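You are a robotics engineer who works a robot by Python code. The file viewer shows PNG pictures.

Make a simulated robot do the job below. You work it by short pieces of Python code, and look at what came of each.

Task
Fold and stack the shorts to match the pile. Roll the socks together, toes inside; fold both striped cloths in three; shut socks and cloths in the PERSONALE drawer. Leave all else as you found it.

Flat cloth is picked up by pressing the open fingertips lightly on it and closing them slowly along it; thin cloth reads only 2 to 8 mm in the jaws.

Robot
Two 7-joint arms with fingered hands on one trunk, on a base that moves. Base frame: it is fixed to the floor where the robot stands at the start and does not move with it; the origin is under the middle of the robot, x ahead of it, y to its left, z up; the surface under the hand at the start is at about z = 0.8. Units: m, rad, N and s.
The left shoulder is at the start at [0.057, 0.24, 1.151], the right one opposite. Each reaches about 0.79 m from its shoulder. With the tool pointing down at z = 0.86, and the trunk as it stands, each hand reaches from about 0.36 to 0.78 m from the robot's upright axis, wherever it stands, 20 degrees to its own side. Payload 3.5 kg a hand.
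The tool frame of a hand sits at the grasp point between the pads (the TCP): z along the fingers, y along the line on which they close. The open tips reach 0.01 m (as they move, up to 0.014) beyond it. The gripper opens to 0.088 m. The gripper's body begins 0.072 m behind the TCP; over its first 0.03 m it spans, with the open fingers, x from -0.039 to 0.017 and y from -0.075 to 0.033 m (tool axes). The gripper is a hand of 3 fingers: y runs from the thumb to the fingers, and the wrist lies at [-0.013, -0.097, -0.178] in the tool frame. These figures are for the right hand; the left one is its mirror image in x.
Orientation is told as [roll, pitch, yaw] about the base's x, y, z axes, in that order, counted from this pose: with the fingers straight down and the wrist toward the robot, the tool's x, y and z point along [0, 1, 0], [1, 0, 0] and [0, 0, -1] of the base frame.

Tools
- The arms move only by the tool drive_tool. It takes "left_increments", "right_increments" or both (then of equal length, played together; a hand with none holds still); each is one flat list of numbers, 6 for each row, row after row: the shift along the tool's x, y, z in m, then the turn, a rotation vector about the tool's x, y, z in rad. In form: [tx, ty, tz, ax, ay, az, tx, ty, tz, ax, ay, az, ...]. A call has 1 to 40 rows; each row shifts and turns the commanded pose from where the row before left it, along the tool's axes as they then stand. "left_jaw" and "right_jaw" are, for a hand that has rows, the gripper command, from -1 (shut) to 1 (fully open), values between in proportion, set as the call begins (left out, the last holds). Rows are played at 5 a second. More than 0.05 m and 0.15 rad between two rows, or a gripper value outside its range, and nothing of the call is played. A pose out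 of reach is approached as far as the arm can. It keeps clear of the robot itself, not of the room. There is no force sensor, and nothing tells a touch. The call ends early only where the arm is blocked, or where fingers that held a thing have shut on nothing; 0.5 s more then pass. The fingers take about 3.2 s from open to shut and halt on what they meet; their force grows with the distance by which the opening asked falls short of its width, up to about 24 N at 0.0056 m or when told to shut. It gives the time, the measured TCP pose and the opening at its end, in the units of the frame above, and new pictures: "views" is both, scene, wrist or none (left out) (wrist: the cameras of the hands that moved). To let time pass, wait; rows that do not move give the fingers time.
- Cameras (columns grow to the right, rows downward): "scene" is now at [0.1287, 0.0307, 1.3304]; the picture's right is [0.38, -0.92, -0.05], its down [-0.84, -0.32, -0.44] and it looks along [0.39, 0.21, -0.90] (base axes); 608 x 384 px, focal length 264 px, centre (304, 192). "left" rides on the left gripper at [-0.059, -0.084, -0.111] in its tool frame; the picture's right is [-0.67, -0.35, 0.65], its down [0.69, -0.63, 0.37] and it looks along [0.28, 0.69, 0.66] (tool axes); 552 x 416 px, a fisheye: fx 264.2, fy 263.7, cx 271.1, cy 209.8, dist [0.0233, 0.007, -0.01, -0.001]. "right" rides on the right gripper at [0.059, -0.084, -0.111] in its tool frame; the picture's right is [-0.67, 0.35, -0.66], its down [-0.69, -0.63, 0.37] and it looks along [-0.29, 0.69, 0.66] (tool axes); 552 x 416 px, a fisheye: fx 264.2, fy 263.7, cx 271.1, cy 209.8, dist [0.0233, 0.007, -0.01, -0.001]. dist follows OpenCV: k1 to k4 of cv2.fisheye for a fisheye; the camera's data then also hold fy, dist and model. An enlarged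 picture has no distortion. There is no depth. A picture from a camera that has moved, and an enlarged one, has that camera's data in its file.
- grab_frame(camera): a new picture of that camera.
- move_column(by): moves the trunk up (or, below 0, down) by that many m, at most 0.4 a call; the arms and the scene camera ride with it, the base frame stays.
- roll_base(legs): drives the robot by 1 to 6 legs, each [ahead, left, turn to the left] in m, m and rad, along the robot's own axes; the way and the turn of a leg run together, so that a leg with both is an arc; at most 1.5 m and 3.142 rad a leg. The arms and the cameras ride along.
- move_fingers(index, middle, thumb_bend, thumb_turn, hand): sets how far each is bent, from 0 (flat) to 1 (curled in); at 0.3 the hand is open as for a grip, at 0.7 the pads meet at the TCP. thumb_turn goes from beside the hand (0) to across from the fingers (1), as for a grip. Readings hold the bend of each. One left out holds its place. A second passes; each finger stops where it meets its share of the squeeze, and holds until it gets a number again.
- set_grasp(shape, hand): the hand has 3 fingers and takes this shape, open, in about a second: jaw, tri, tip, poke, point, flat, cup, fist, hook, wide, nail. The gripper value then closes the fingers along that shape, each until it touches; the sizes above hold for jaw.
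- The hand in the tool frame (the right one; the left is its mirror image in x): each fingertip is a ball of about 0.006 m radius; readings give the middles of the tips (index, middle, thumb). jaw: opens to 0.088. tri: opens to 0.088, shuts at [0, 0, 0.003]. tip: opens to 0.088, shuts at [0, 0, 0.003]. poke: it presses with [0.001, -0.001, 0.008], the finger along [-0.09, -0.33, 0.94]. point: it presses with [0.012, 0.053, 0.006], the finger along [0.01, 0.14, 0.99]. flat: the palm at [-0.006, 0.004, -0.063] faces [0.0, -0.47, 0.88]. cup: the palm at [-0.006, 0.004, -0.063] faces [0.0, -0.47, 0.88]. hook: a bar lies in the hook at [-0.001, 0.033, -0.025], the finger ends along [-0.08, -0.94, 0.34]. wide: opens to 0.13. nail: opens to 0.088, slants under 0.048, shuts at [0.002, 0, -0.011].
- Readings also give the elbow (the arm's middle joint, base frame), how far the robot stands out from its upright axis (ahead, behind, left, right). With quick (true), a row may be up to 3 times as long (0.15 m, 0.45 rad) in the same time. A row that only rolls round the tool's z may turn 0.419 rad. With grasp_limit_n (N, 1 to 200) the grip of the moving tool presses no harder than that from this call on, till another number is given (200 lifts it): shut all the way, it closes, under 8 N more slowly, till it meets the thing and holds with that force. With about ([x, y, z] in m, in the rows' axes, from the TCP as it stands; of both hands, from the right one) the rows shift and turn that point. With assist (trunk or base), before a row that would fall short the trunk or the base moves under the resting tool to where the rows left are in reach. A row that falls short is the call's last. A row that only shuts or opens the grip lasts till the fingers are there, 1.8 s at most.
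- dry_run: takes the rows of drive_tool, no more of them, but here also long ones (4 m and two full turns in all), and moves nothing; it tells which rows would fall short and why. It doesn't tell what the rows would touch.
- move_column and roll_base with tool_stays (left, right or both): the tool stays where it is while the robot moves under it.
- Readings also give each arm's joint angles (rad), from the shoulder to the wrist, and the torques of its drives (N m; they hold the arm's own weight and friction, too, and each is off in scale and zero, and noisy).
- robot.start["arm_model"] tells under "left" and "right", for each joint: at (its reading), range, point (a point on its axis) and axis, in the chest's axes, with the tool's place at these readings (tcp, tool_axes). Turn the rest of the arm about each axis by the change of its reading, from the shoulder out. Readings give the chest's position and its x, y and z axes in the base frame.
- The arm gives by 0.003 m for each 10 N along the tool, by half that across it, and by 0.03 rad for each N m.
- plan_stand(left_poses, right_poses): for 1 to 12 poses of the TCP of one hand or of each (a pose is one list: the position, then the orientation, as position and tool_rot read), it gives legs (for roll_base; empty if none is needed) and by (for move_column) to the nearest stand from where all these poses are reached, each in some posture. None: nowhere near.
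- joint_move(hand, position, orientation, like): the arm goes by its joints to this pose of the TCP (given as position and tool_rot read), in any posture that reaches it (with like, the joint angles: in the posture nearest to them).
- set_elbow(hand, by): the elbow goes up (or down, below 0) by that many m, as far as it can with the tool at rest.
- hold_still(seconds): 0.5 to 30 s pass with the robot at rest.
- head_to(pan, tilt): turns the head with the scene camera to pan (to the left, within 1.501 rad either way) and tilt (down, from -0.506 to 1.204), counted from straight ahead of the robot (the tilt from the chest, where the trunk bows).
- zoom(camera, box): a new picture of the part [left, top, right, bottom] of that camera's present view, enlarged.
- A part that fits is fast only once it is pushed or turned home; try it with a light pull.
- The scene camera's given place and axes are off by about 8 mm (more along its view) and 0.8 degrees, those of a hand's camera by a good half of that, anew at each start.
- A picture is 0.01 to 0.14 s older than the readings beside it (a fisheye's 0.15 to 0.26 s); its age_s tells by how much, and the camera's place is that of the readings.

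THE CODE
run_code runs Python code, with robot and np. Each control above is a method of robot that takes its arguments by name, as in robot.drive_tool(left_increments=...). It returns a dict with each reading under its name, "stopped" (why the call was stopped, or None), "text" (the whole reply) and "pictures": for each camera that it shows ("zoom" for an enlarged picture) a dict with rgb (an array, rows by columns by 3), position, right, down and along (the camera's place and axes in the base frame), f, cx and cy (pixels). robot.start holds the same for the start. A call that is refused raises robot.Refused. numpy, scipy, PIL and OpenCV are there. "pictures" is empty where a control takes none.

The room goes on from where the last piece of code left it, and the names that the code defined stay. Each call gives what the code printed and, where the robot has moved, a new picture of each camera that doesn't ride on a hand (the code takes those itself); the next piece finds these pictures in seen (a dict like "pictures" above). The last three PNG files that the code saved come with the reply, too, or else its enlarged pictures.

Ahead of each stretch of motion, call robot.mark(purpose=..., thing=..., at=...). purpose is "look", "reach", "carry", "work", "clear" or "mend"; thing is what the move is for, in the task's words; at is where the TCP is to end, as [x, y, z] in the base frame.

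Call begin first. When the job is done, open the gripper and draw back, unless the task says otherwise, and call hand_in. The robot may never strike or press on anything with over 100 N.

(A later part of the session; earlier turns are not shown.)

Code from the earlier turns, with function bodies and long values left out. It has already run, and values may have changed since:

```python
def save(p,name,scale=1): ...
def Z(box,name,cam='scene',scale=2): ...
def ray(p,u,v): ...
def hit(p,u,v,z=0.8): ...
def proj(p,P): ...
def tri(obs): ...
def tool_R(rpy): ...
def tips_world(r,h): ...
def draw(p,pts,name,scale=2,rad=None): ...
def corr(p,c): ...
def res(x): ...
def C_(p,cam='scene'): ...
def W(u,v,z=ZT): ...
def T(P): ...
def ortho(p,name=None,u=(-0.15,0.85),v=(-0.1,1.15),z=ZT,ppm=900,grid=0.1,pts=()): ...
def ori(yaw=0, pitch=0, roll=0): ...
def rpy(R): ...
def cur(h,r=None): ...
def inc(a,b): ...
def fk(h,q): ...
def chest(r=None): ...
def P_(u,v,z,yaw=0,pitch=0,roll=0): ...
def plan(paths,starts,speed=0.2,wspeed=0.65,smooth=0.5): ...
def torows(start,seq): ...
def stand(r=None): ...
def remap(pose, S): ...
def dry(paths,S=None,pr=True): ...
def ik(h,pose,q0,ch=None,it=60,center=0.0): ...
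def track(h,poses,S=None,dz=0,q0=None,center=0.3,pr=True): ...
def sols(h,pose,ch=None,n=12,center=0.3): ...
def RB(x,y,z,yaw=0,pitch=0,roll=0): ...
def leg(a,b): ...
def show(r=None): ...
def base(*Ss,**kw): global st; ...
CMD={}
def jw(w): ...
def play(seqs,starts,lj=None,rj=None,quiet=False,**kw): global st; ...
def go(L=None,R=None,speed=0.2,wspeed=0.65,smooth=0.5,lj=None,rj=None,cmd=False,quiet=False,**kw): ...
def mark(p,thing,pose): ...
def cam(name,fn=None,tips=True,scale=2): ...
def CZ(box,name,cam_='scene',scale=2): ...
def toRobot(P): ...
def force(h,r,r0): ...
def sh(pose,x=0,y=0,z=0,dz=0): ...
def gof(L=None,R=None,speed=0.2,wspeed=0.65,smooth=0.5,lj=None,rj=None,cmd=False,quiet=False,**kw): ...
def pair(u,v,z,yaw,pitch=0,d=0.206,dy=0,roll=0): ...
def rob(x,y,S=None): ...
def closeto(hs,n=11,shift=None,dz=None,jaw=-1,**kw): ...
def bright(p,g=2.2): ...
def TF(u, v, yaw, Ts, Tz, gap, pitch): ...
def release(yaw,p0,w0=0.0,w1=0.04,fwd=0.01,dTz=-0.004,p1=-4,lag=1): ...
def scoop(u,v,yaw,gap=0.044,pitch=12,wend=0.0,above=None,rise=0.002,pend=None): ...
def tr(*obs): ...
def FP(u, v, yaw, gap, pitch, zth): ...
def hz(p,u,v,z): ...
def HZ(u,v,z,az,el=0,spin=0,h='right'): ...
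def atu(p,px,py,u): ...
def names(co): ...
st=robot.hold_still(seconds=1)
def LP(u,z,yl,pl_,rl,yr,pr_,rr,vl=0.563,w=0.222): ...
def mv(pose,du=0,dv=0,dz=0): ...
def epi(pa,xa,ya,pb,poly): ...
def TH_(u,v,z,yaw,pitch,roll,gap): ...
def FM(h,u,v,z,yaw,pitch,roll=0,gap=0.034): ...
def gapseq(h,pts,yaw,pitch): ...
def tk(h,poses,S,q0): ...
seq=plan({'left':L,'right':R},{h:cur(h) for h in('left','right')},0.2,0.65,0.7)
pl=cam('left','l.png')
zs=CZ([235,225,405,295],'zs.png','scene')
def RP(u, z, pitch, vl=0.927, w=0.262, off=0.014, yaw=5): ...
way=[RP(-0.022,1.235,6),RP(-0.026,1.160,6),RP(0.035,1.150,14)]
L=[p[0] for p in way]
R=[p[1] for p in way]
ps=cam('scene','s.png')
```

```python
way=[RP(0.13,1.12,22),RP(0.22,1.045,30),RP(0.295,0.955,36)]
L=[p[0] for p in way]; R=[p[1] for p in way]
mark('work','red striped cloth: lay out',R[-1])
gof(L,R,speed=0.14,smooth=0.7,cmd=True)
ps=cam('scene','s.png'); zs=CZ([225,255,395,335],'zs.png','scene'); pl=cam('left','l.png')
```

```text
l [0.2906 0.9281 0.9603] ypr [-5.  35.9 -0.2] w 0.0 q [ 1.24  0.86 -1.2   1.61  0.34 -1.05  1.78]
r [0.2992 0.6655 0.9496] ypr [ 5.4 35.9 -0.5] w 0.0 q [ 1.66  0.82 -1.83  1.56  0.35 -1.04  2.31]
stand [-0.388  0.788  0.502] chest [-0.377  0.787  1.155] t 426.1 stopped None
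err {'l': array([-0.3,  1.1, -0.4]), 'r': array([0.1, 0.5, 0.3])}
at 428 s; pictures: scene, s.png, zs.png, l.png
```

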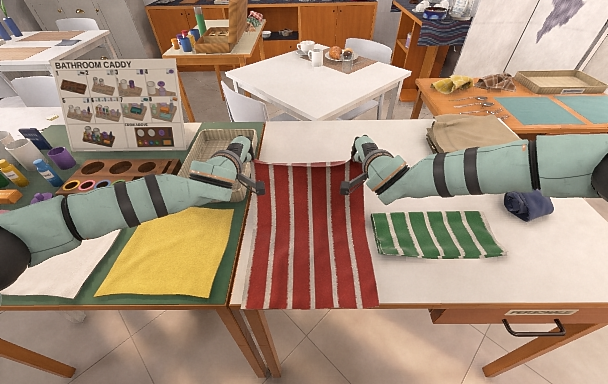

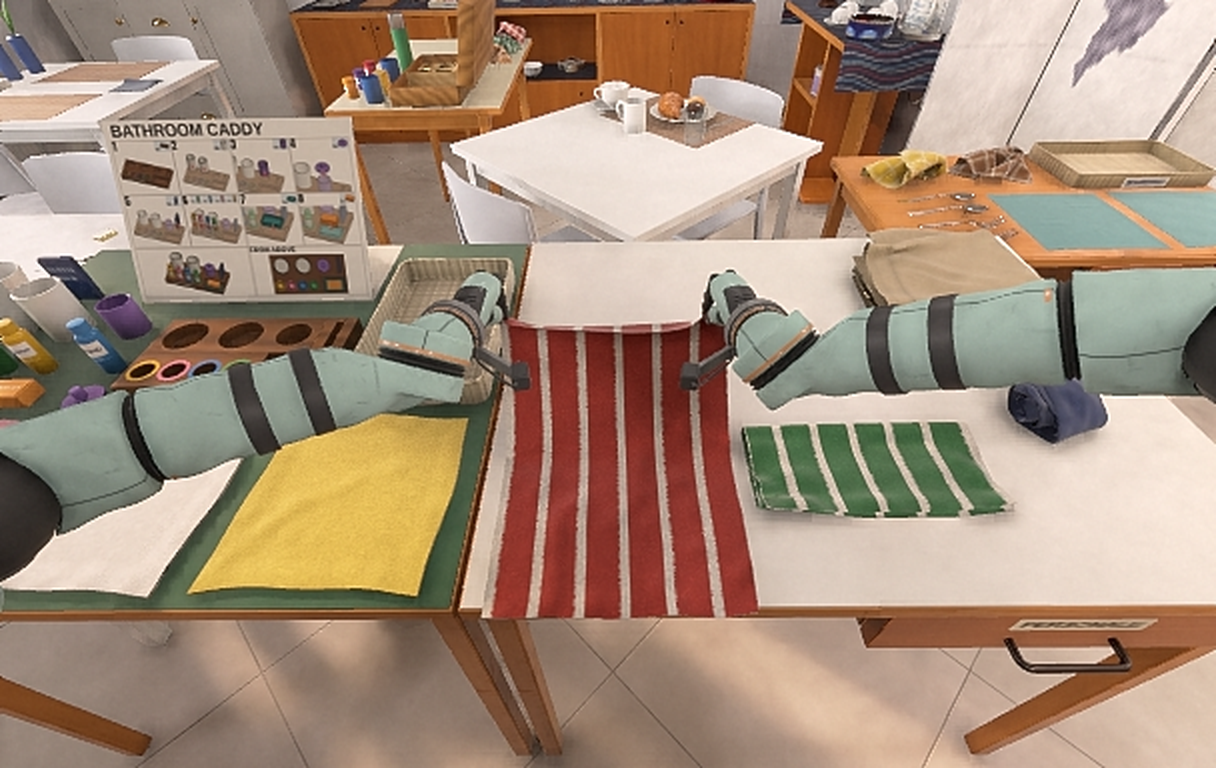

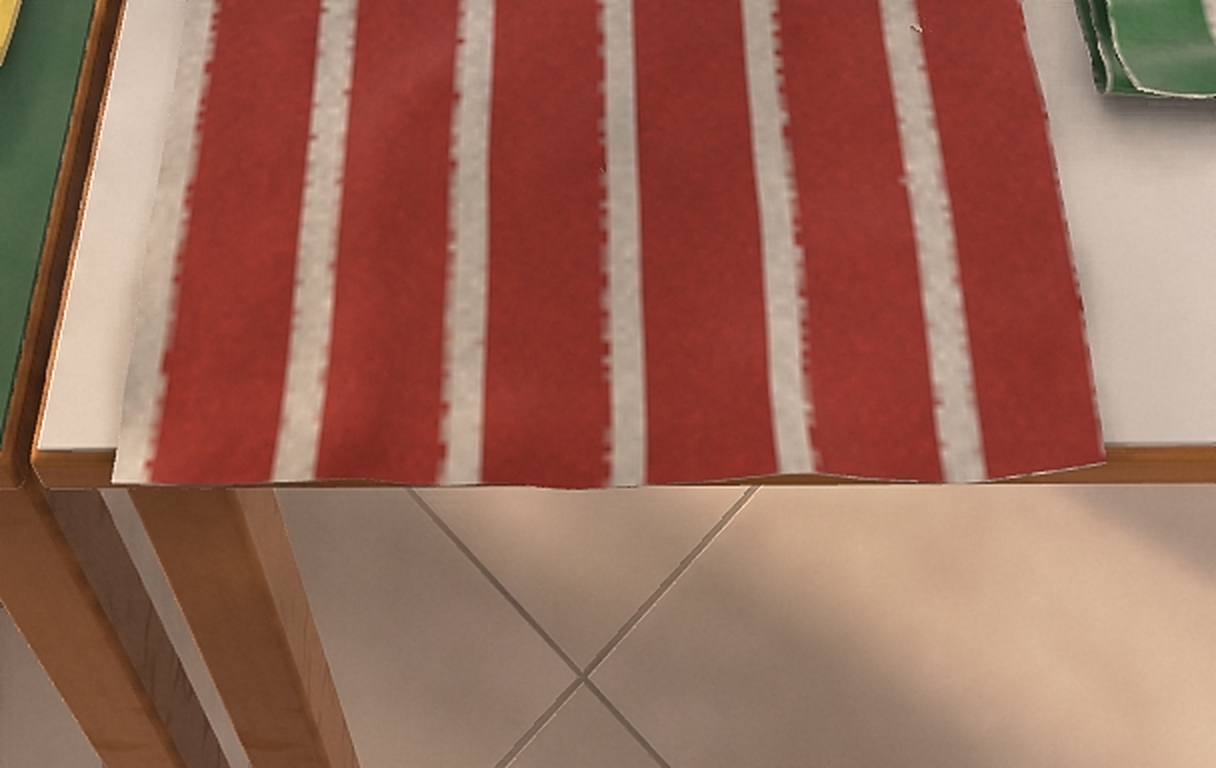

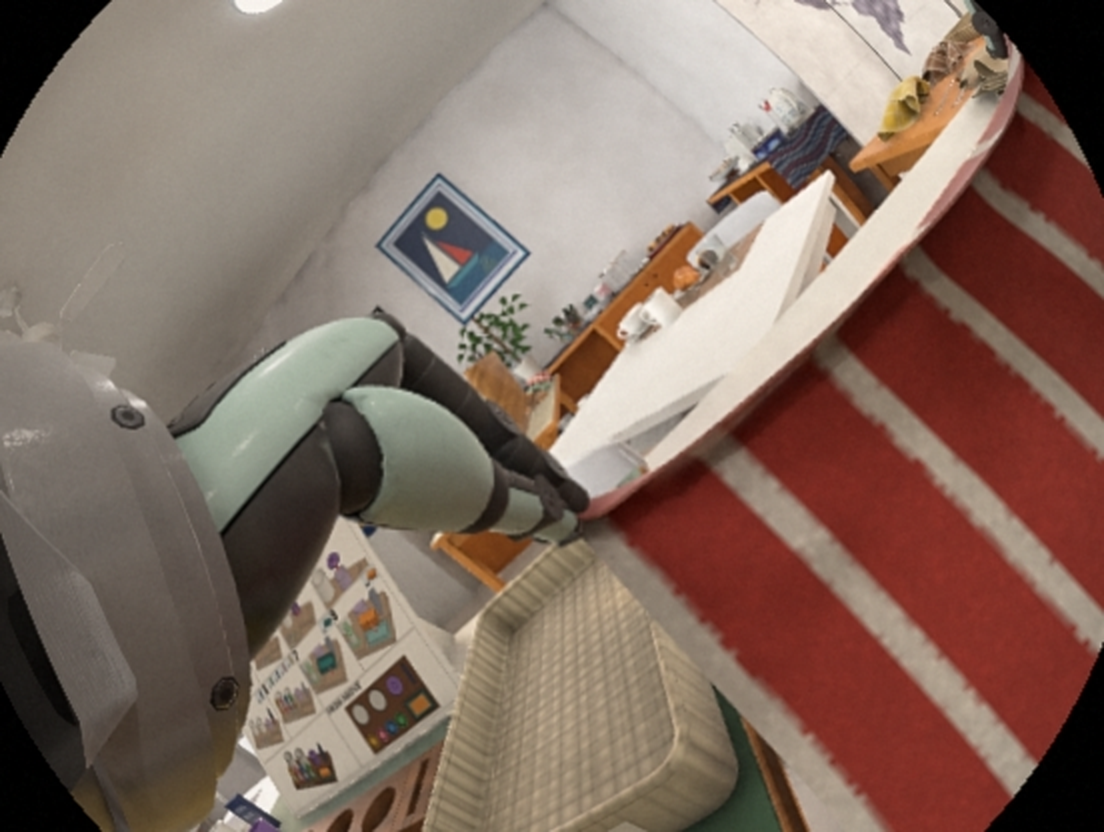

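```python
print([hz(zs,x,y,0.802) for x,y in [(112,483),(600,488),(1106,463)]],[hz(zs,x,y,0.8) for x,y in [(80,449),(1150,446)]])
def RP(u,z,pitch,ang=None,vl=0.927,w=0.262,off=0.014,yaw=5):
    a=np.radians(pitch if ang is None else ang)
    return P_(u-off*np.sin(a)*0.5,vl,z+off*np.cos(a)*0.5,-yaw,pitch),P_(u+off*np.sin(a)*0.5,vl-w,z-off*np.cos(a)*0.5,yaw,pitch)
way=[RP(0.255,0.932,36,15),RP(0.195,0.895,38,45),RP(0.150,0.850,40,70)]
L=[p[0] for p in way]; R=[p[1] for p in way]
mark('work','red striped cloth: first fold',R[-1])
gof(L,R,speed=0.1,smooth=0.6,cmd=True)
ps=cam('scene','s.png'); zs=CZ([225,190,395,325],'zs.png','scene'); pl=cam('left','l.png')
```

```text
[array([-0.013,  0.929,  0.802]), array([-0.015,  0.787,  0.802]), array([-0.008,  0.64 ,  0.802])] [array([-0.002,  0.941,  0.8  ]), array([-0.002,  0.626,  0.8  ])]
l [0.1431 0.9278 0.8527] ypr [-4.9 40.1 -0.2] w 0.0 q [ 0.83  0.88 -1.26  1.99 -0.1  -1.38  2.1 ]
r [0.1576 0.6644 0.8477] ypr [ 5.4 40.1 -0.5] w 0.0 q [ 1.32  0.84 -1.84  1.93  0.13 -1.62  2.62]
stand [-0.388  0.788  0.502] chest [-0.378  0.787  1.155] t 431.4 stopped None
err {'l': array([-0.3,  0.8,  0.3]), 'r': array([ 1.1, -0.6,  0.1])}
at 433 s; pictures: scene, s.png, zs.png, l.png
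```

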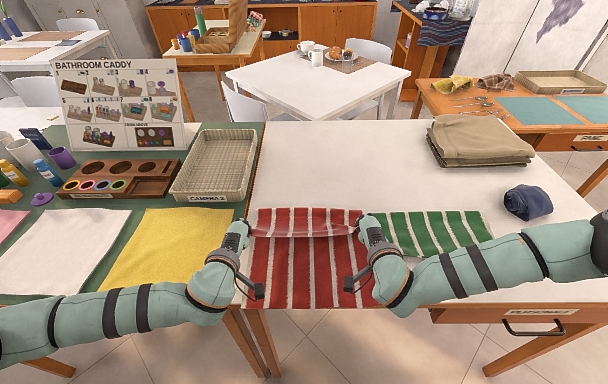

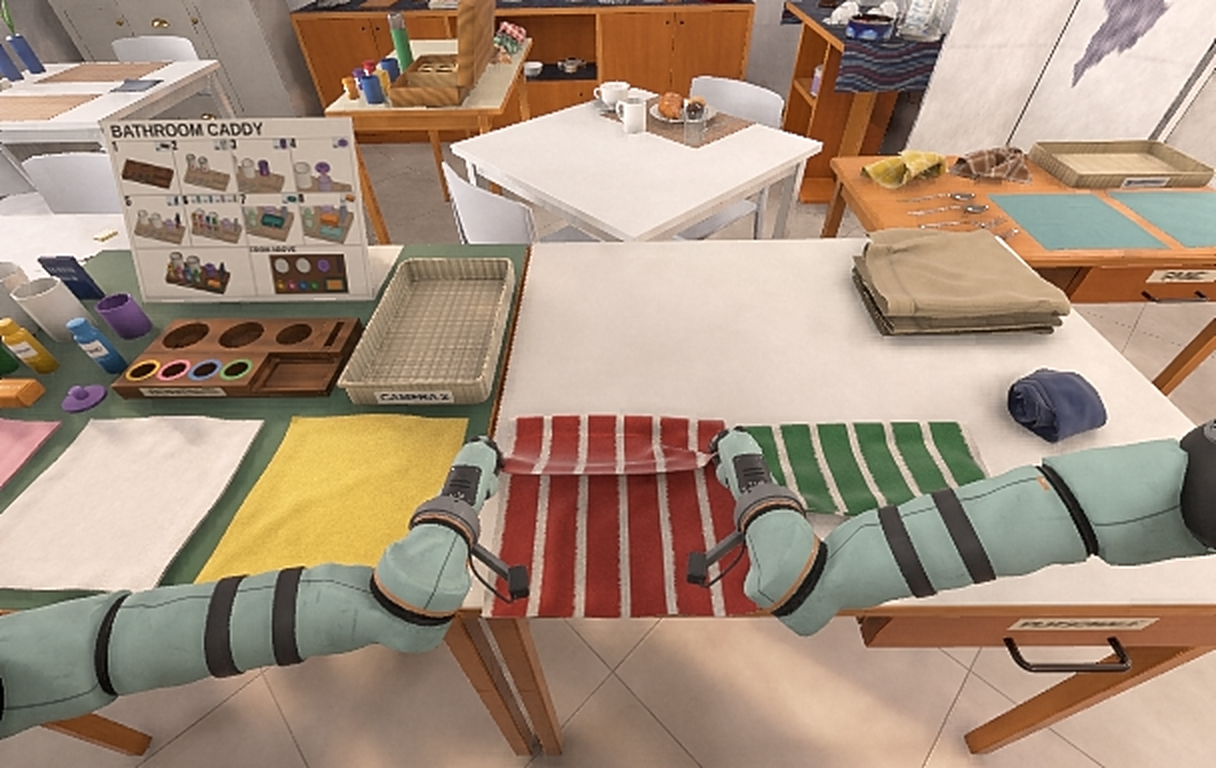

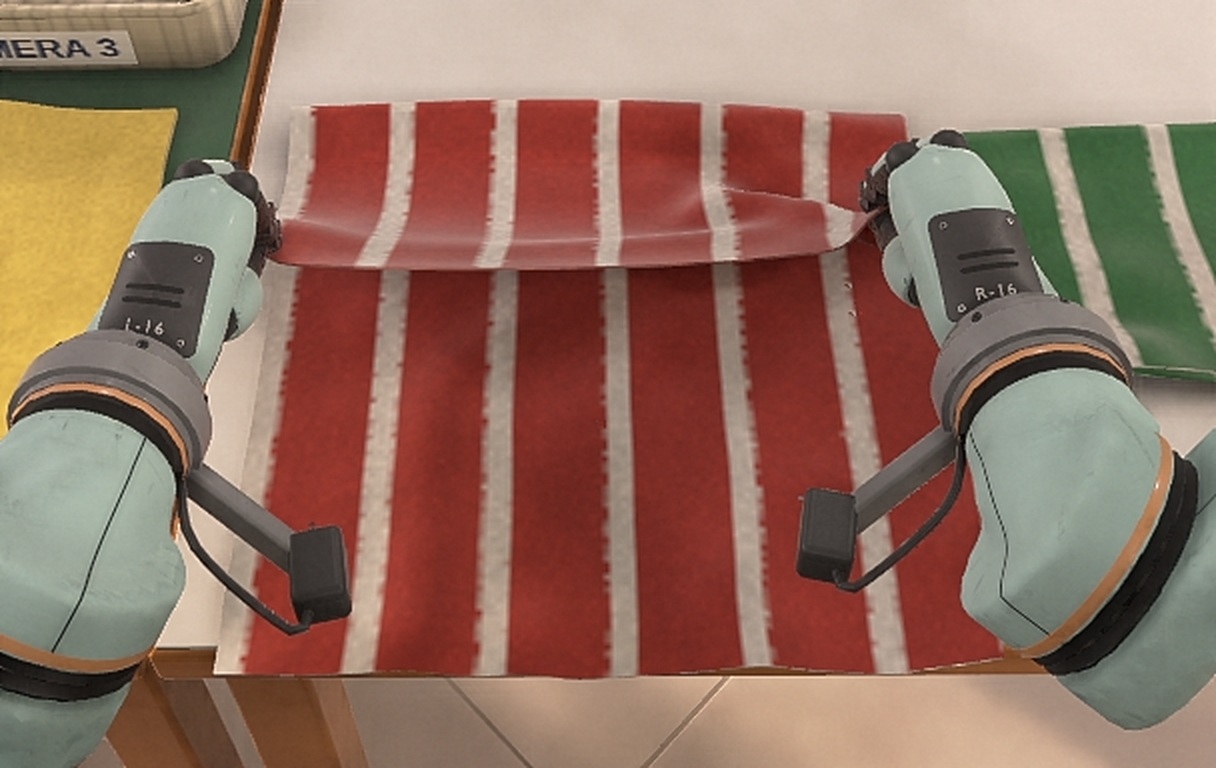

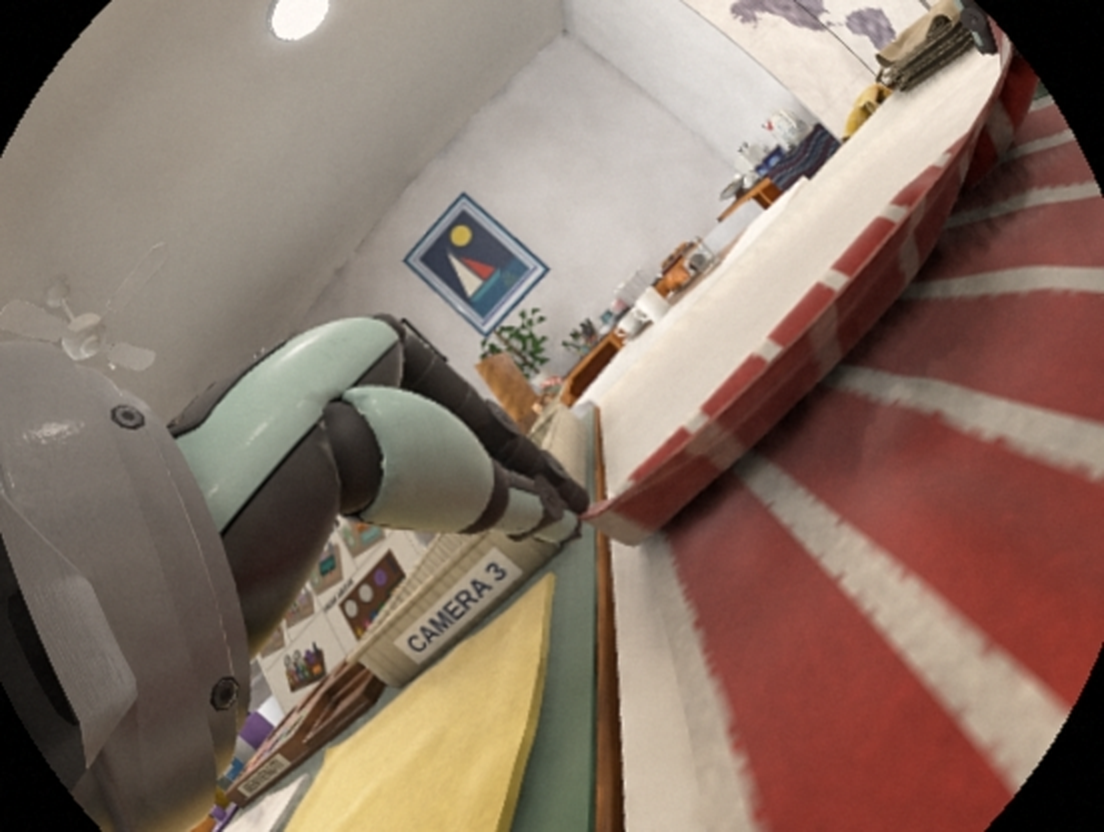

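```python
print([hz(zs,x,y,0.812) for x,y in [(292,106),(600,99),(905,115)]])
a,b=RP(0.128,0.821,42,85,vl=0.928,w=0.264)
mark('work','red striped cloth: first fold',b)
gof([a],[b],speed=0.05,smooth=0.4,cmd=True,quiet=True)
mark('clear','red striped cloth',mv(b,-0.04,-0.01,0.03))
seqs={h:[sh(CMD[h],y=0.002*i) for i in range(1,4)] for h in ('left','right')}
play(seqs,dict(CMD),lj=jw(0.02),rj=jw(0.02),quiet=True)
zs0=CZ([225,190,395,325],'zs0.png','scene')
a,b=CMD['left'],CMD['right']
gof([mv(a,-0.018,0.008,0.004),mv(a,-0.04,0.008,0.025)],[mv(b,-0.026,-0.006,0.004),mv(b,-0.054,-0.006,0.025)],speed=0.06,cmd=True)
zs=CZ([225,190,395,325],'zs.png','scene'); pr_=cam('right','r.png')
```

```text
[array([0.257, 0.936, 0.812]), array([0.26 , 0.785, 0.812]), array([0.248, 0.639, 0.812])]
l [0.0843 0.9368 0.8507] ypr [-5.1 42.1  0.1] w 0.0204 q [ 0.68  0.93 -1.26  2.16 -0.22 -1.5   2.13]
r [0.0874 0.6575 0.8488] ypr [ 5.2 42.3 -0.2] w 0.0206 q [ 1.12  0.9  -1.76  2.14  0.05 -1.85  2.59]
stand [-0.388  0.788  0.502] chest [-0.378  0.787  1.155] t 437.9 stopped None
err {'l': array([-1.1,  1.2,  0.1]), 'r': array([ 2. , -0.9, -0.6])}
at 438 s; pictures: scene, zs0.png, zs.png, r.png
```

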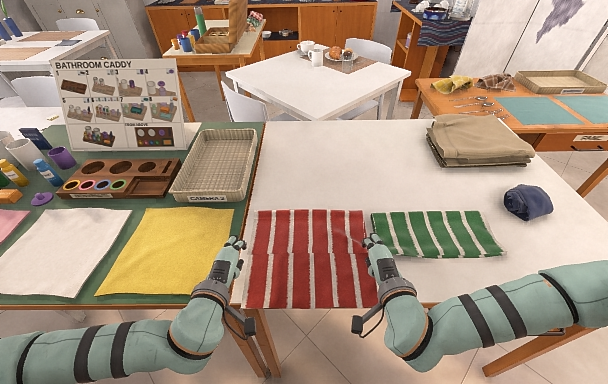

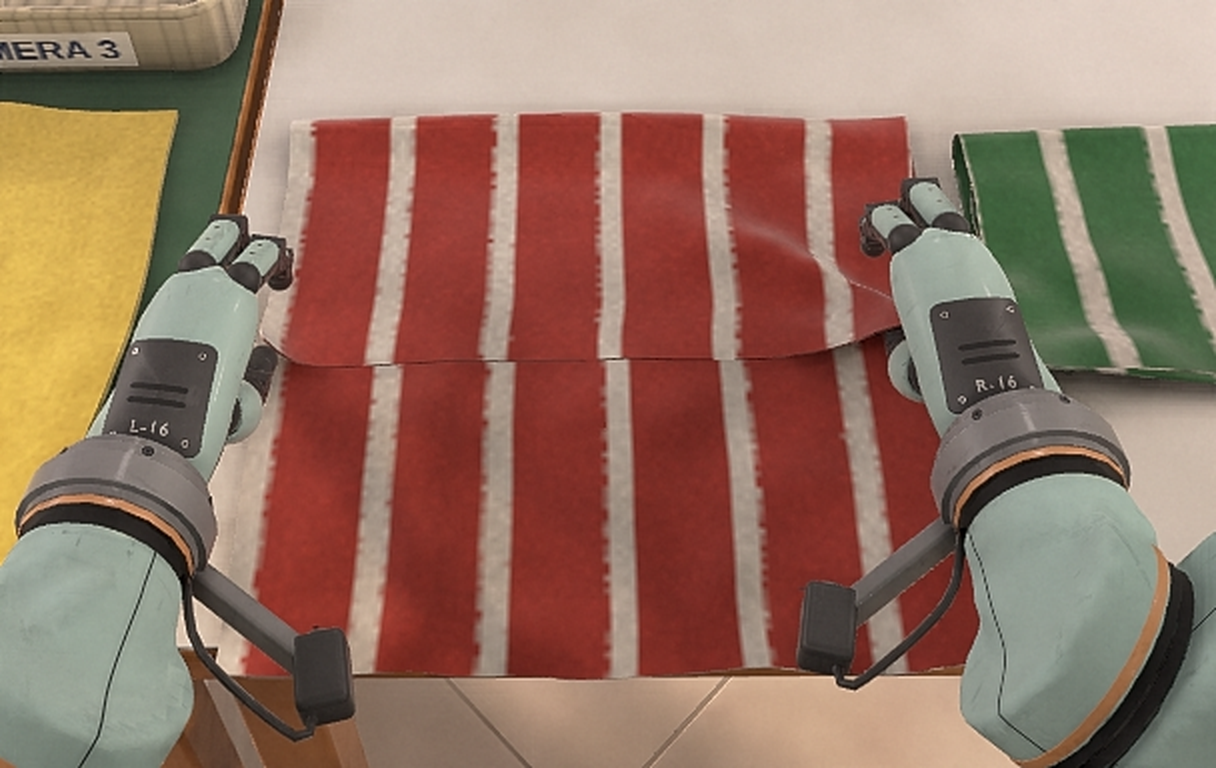

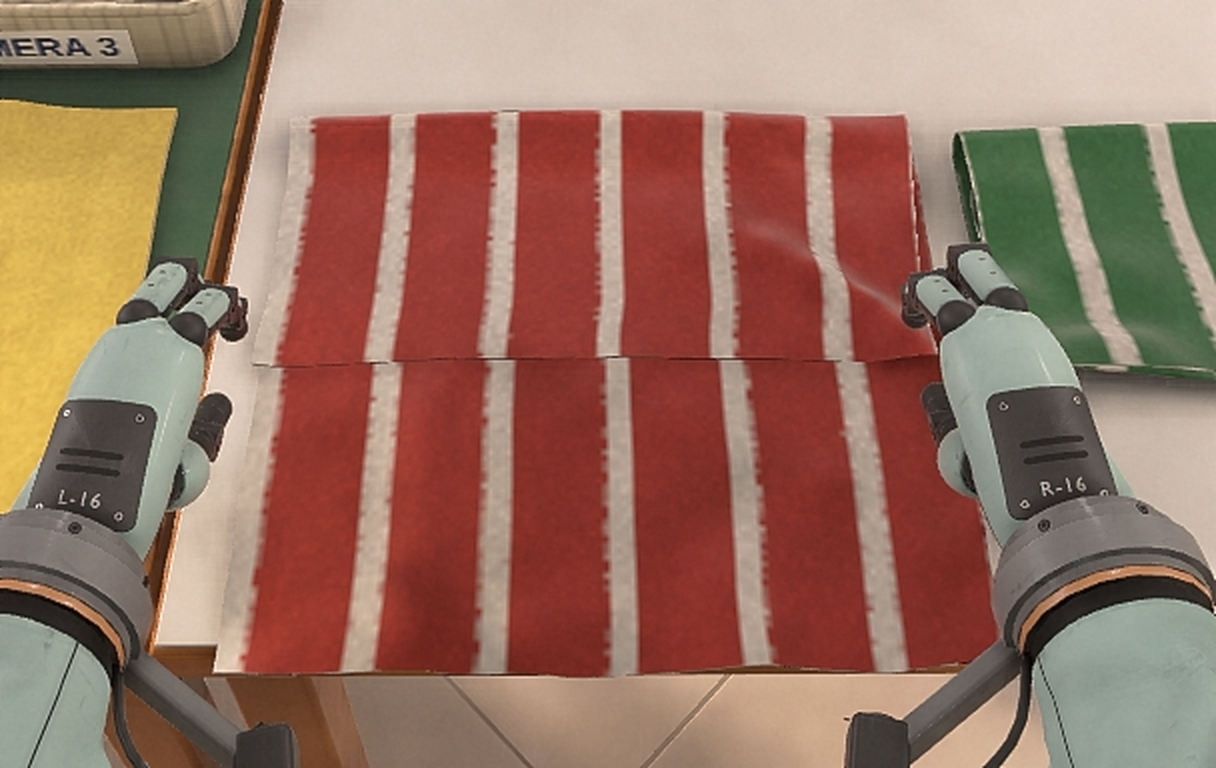

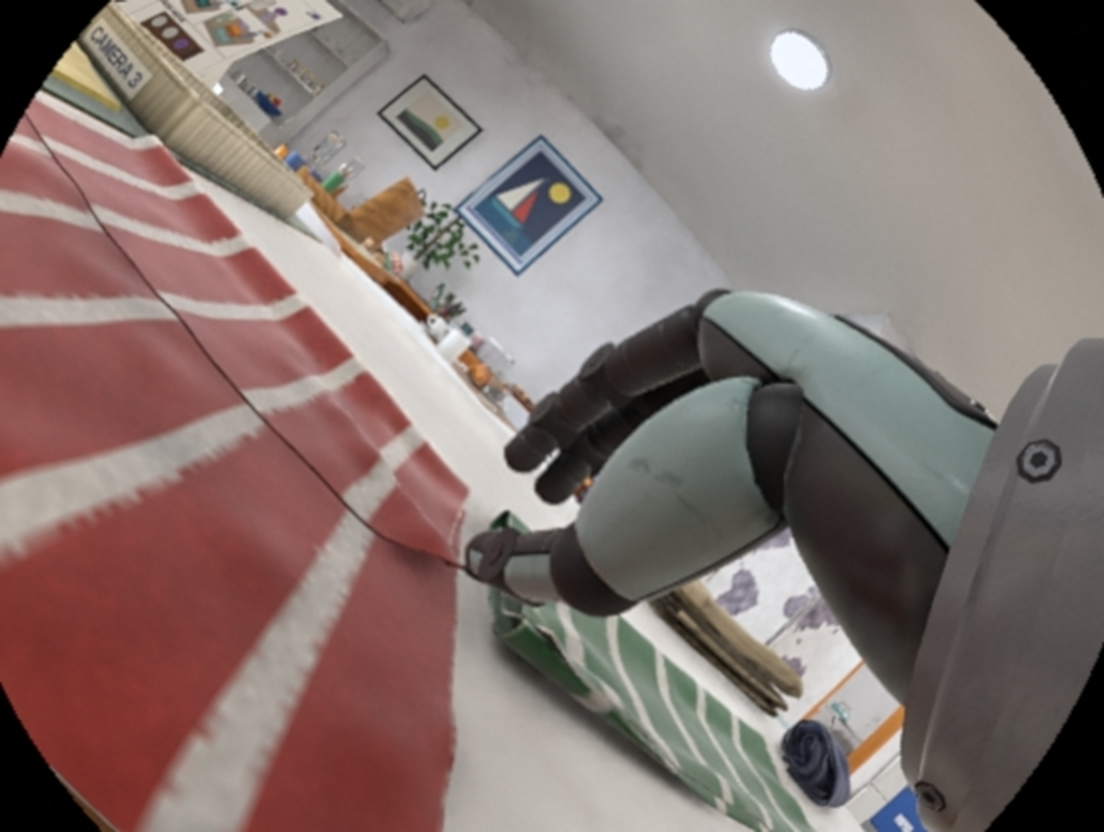

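```python
print([hz(zs,x,y,0.803) for x,y in [(252,364),(610,358),(935,355)]],[hz(zs,x,y,0.81) for x,y in [(290,116),(610,110),(906,115)]])
for yw,pt in ((10,42),(22,42),(30,45)):
  for pe in (-40,-30,-22):
    Ls=[P_(0.0,0.93,0.85,-yw,pt),P_(-0.02,0.915,0.805,-yw,pt),P_(0.03,0.915,0.88,-yw/2,25),P_(0.12,0.915,0.92,0,0),P_(0.228,0.915,0.825,yw,pe)]
    Rs=[P_(0.0,0.65,0.85,yw,pt),P_(-0.02,0.655,0.805,yw,pt),P_(0.03,0.655,0.88,yw/2,25),P_(0.12,0.655,0.92,0,0),P_(0.228,0.655,0.825,-yw,pe)]
    print(yw,pt,pe,dry({'left':Ls,'right':Rs},pr=False)[:420].replace('\n',' | '))
```

```text
[array([0.116, 0.935, 0.803]), array([0.118, 0.782, 0.803]), array([0.119, 0.644, 0.803])] [array([0.251, 0.937, 0.81 ]), array([0.254, 0.781, 0.81 ]), array([0.249, 0.638, 0.81 ])]
10 42 -40 left hand would fall short: row 5 (row 5: the arm is stretched; short by 0.012 m and 0.052 rad; the last pose is in reach with the trunk moved by -0.15 m; with assist the robot looks for a place from which the rows are in reach) | right hand would fall short: row 5 (row 5: the arm is stretched; short by 0.008 m and 0.035 rad; the last pose is in reach with the trunk moved by -0.1 m; with assist the robot looks for a pl
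10 42 -30 every row is in reach
10 42 -22 every row is in reach
22 42 -40 left hand would fall short: row 5 (row 5: the arm is stretched; short by 0.009 m and 0.052 rad; the last pose is in reach with the trunk moved by -0.1 m; with assist the robot looks for a place from which the rows are in reach) | right hand would fall short: row 5 (row 5: the arm is stretched; short by 0.006 m and 0.035 rad; the last pose is in reach with the trunk moved by -0.1 m; with assist the robot looks for a pla
22 42 -30 every row is in reach
22 42 -22 every row is in reach
30 45 -40 left hand would fall short: row 5 (row 5: the arm is stretched; short by 0.006 m and 0.035 rad; the last pose is in reach with the trunk moved by -0.1 m; with assist the robot looks for a place from which the rows are in reach) | right hand would fall short: row 5 (row 5: the arm is stretched; short by 0.003 m and 0.017 rad; the last pose is in reach with the trunk moved by -0.1 m; with assist the robot looks for a pla
30 45 -30 every row is in reach
30 45 -22 every row is in reach
at 438 s; pictures: scene
```

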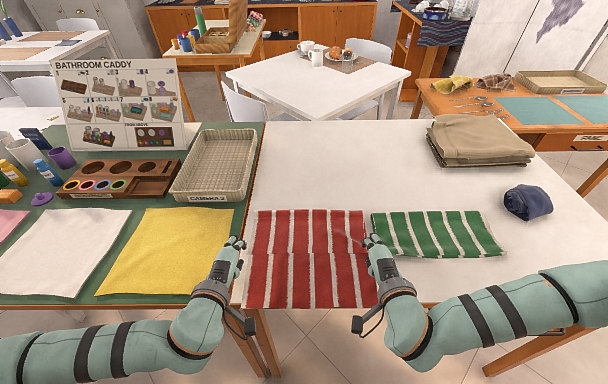

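```python
g=0.022
La=TH_(-0.030,0.916,0.825,-14,44,0,g); Ra=TH_(-0.029,0.654,0.825,14,44,0,g)
Lb=TH_(-0.029,0.914,0.791,-15,44,0,g); Rb=TH_(-0.027,0.656,0.791,15,44,0,g)
mark('reach','red striped cloth: near corners',Rb)
gof([La,Lb],[Ra,Rb],speed=[0.14,0.06],cmd=True,smooth=0.4)
zl=CZ([225,190,385,350],'zl.png','left'); zr=CZ([165,190,325,350],'zr.png','right'); zs=CZ([220,255,400,345],'zs.png','scene')
for h in('left','right'): print([T(x).round(4) for x in tips_world(st,h)])
```

```text
l [-0.0201  0.9123  0.8049] ypr [-14.9  43.9  -0.1] w 0.0204 q [ 0.53  0.94 -1.5   2.21 -0.6  -1.49  2.24]
r [-0.0159  0.6575  0.8045] ypr [15.4 44.2 -0.3] w 0.0206 q [ 0.93  0.91 -1.95  2.2  -0.33 -1.9   2.64]
stand [-0.388  0.788  0.502] chest [-0.379  0.787  1.155] t 440.1 stopped None
err {'l': array([-0.9,  0.9, -0.1]), 'r': array([ 1.3, -1.1, -0.5])}
[array([-0.0088,  0.904 ,  0.8141]), array([-0.0042,  0.9171,  0.813 ]), array([-0.0308,  0.9149,  0.792 ])]
[array([-0.0037,  0.6654,  0.8136]), array([-0.0005,  0.6521,  0.8141]), array([-0.0256,  0.6545,  0.7895])]
at 440 s; pictures: scene, zl.png, zr.png, zs.png
```

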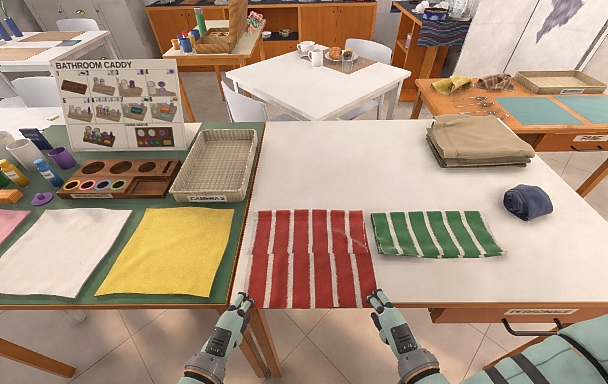

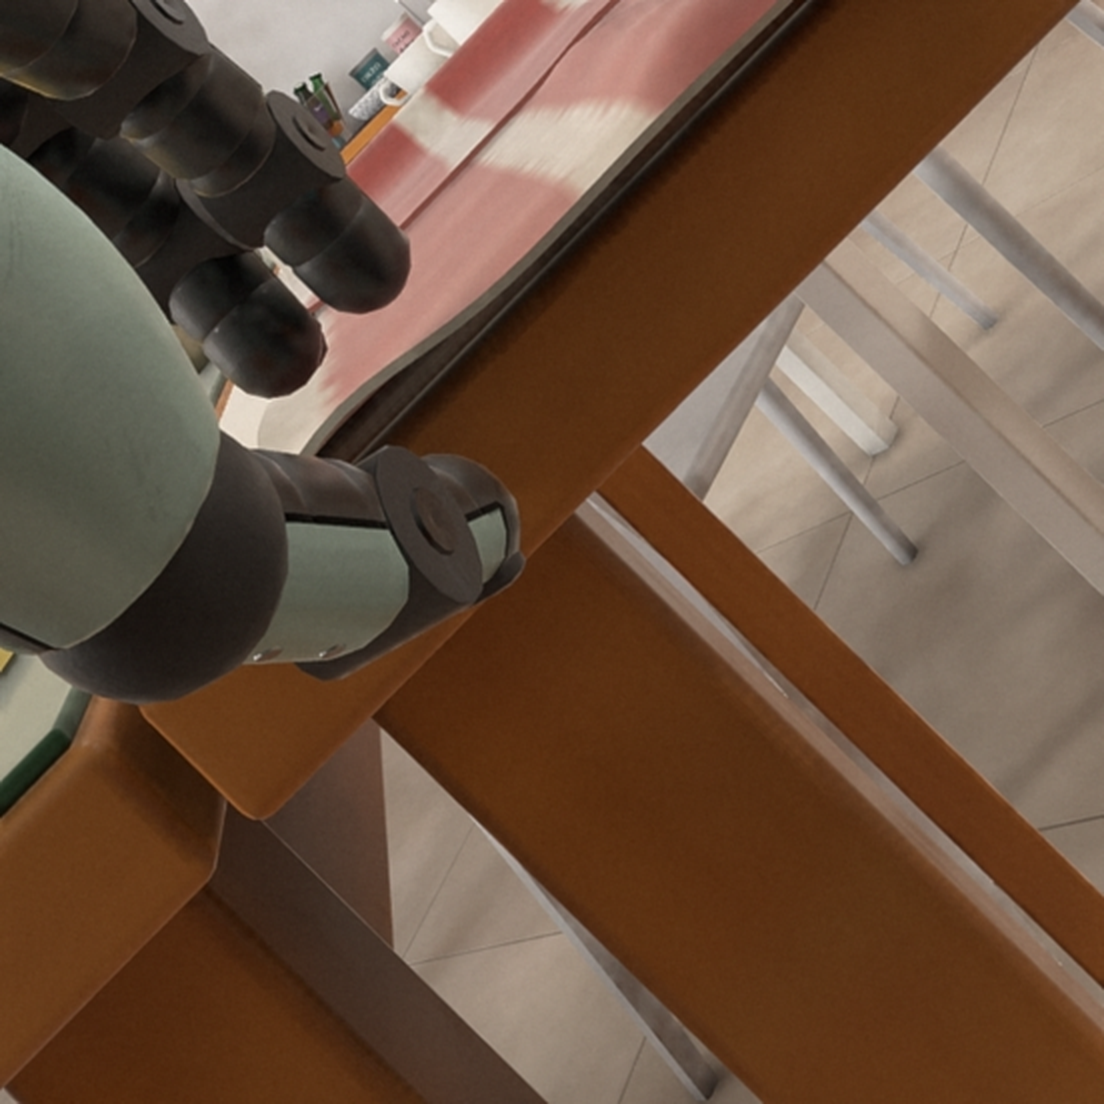

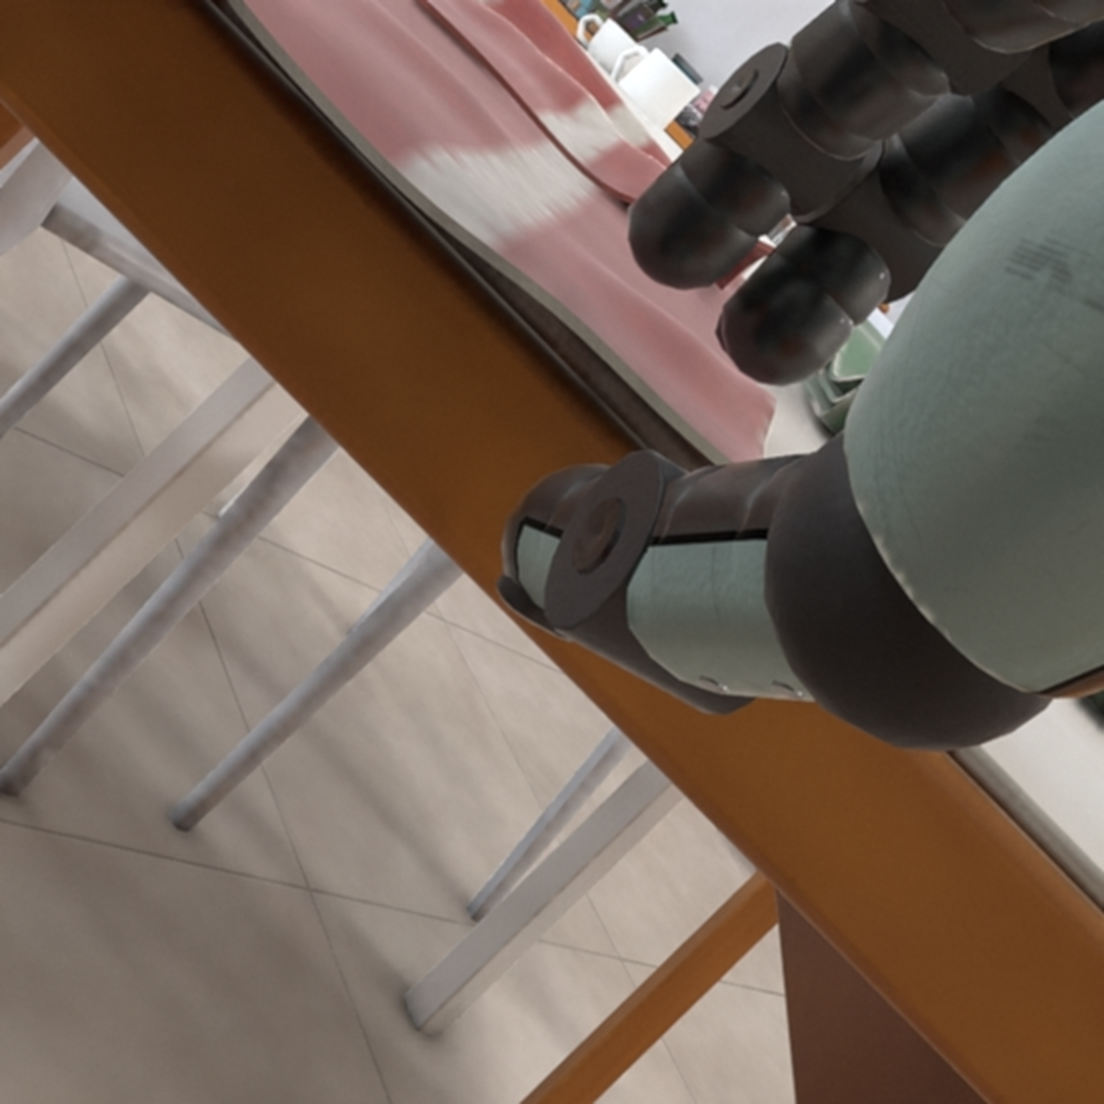

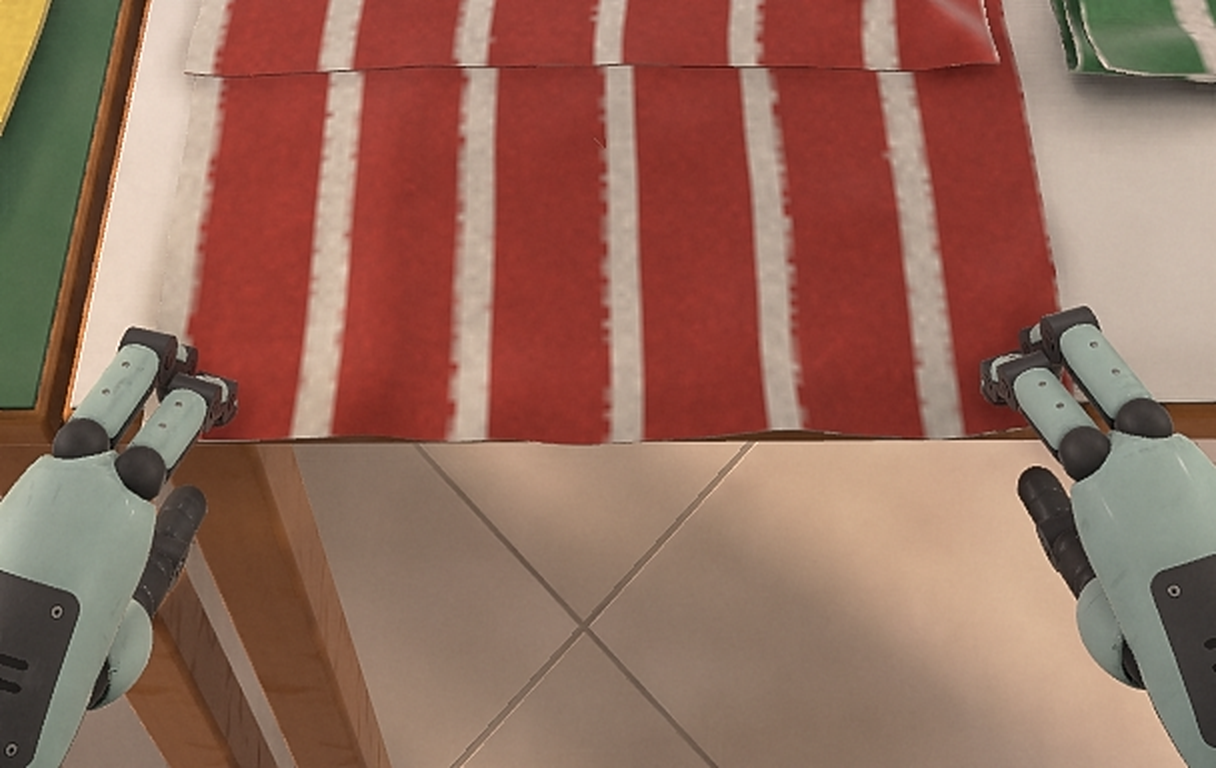

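```python
print('L',tr((zl,585,192),(zs,291,438)),tr((zl,660,112),(zs,330,438)))
print('R',tr((zr,398,168),(zs,920,438)),tr((zr,492,245),(zs,964,436)))
print('table edge',hz(zs,1140,404,0.8),hz(zs,75,407,0.8))
print('edge from hand cams',[atu(zl,x,y,u) for x,y in [(450,372),(700,120)] for u in (0,-0.003)],[atu(zr,x,y,u) for x,y in [(560,365),(1040,840)] for u in (0,-0.003)])
print('bottom of top', [atu(zl,x,y,0) for x,y in [(258,820),(750,345)]],[atu(zr,x,y,0) for x,y in [(230,335),(780,890)]])
```

```text
L (array([-0.013,  0.882,  0.803]), array([0.0003, 0.0003])) (array([-0.013,  0.871,  0.803]), array([0.0008, 0.0008]))
R (array([-0.012,  0.689,  0.8  ]), array([0.0002, 0.0002])) (array([-0.013,  0.677,  0.802]), array([0.001, 0.001]))
table edge [-0.002  0.619  0.8  ] [-0.002  0.952  0.8  ]
edge from hand cams [array([0.   , 0.906, 0.797]), array([-0.003,  0.906,  0.798]), array([0.   , 0.867, 0.797]), array([-0.003,  0.868,  0.798])] [array([0.   , 0.665, 0.796]), array([-0.003,  0.665,  0.797]), array([0.   , 0.597, 0.797]), array([-0.003,  0.599,  0.797])]
bottom of top [array([0.   , 0.957, 0.778]), array([0.   , 0.881, 0.776])] [array([0.   , 0.69 , 0.775]), array([0.   , 0.612, 0.775])]
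at 440 s; pictures: none, as the robot has not moved
```

```python
def both(u,z,pt=44,du=(0.001,-0.0015)):
    return TH_(u+du[0],0.912,z,-15,pt,0,g),TH_(u+du[1],0.658,z+0.0005,15,pt,0,g)
way=[both(-0.0115,0.791),both(-0.0105,0.801),both(-0.007,0.808),both(0.002,0.811)]
gof([w[0] for w in way],[w[1] for w in way],speed=0.03,cmd=True,smooth=0.2)
zl=CZ([225,190,385,350],'zl.png','left'); zr=CZ([165,190,325,350],'zr.png','right'); zs=CZ([220,255,400,345],'zs.png','scene')
for h in('left','right'): print([T(x).round(4) for x in tips_world(st,h)])
```

```text
l [0.012  0.9102 0.8254] ypr [-14.9  44.   -0.1] w 0.0204 q [ 0.61  0.95 -1.45  2.22 -0.5  -1.46  2.2 ]
r [0.0114 0.6591 0.8251] ypr [15.4 44.2 -0.3] w 0.0216 q [ 1.01  0.94 -1.92  2.22 -0.27 -1.84  2.62]
stand [-0.388  0.788  0.502] chest [-0.379  0.787  1.155] t 442.4 stopped None
err {'l': array([-0.8,  0.8,  0.4]), 'r': array([ 1.1, -1.6, -0.4])}
[array([0.0232, 0.9019, 0.8347]), array([0.0279, 0.9149, 0.8335]), array([0.0013, 0.9127, 0.8124])]
[array([0.0236, 0.667 , 0.8342]), array([0.0268, 0.6537, 0.8347]), array([0.0016, 0.6566, 0.8117])]
at 442 s; pictures: scene, zl.png, zr.png, zs.png
```

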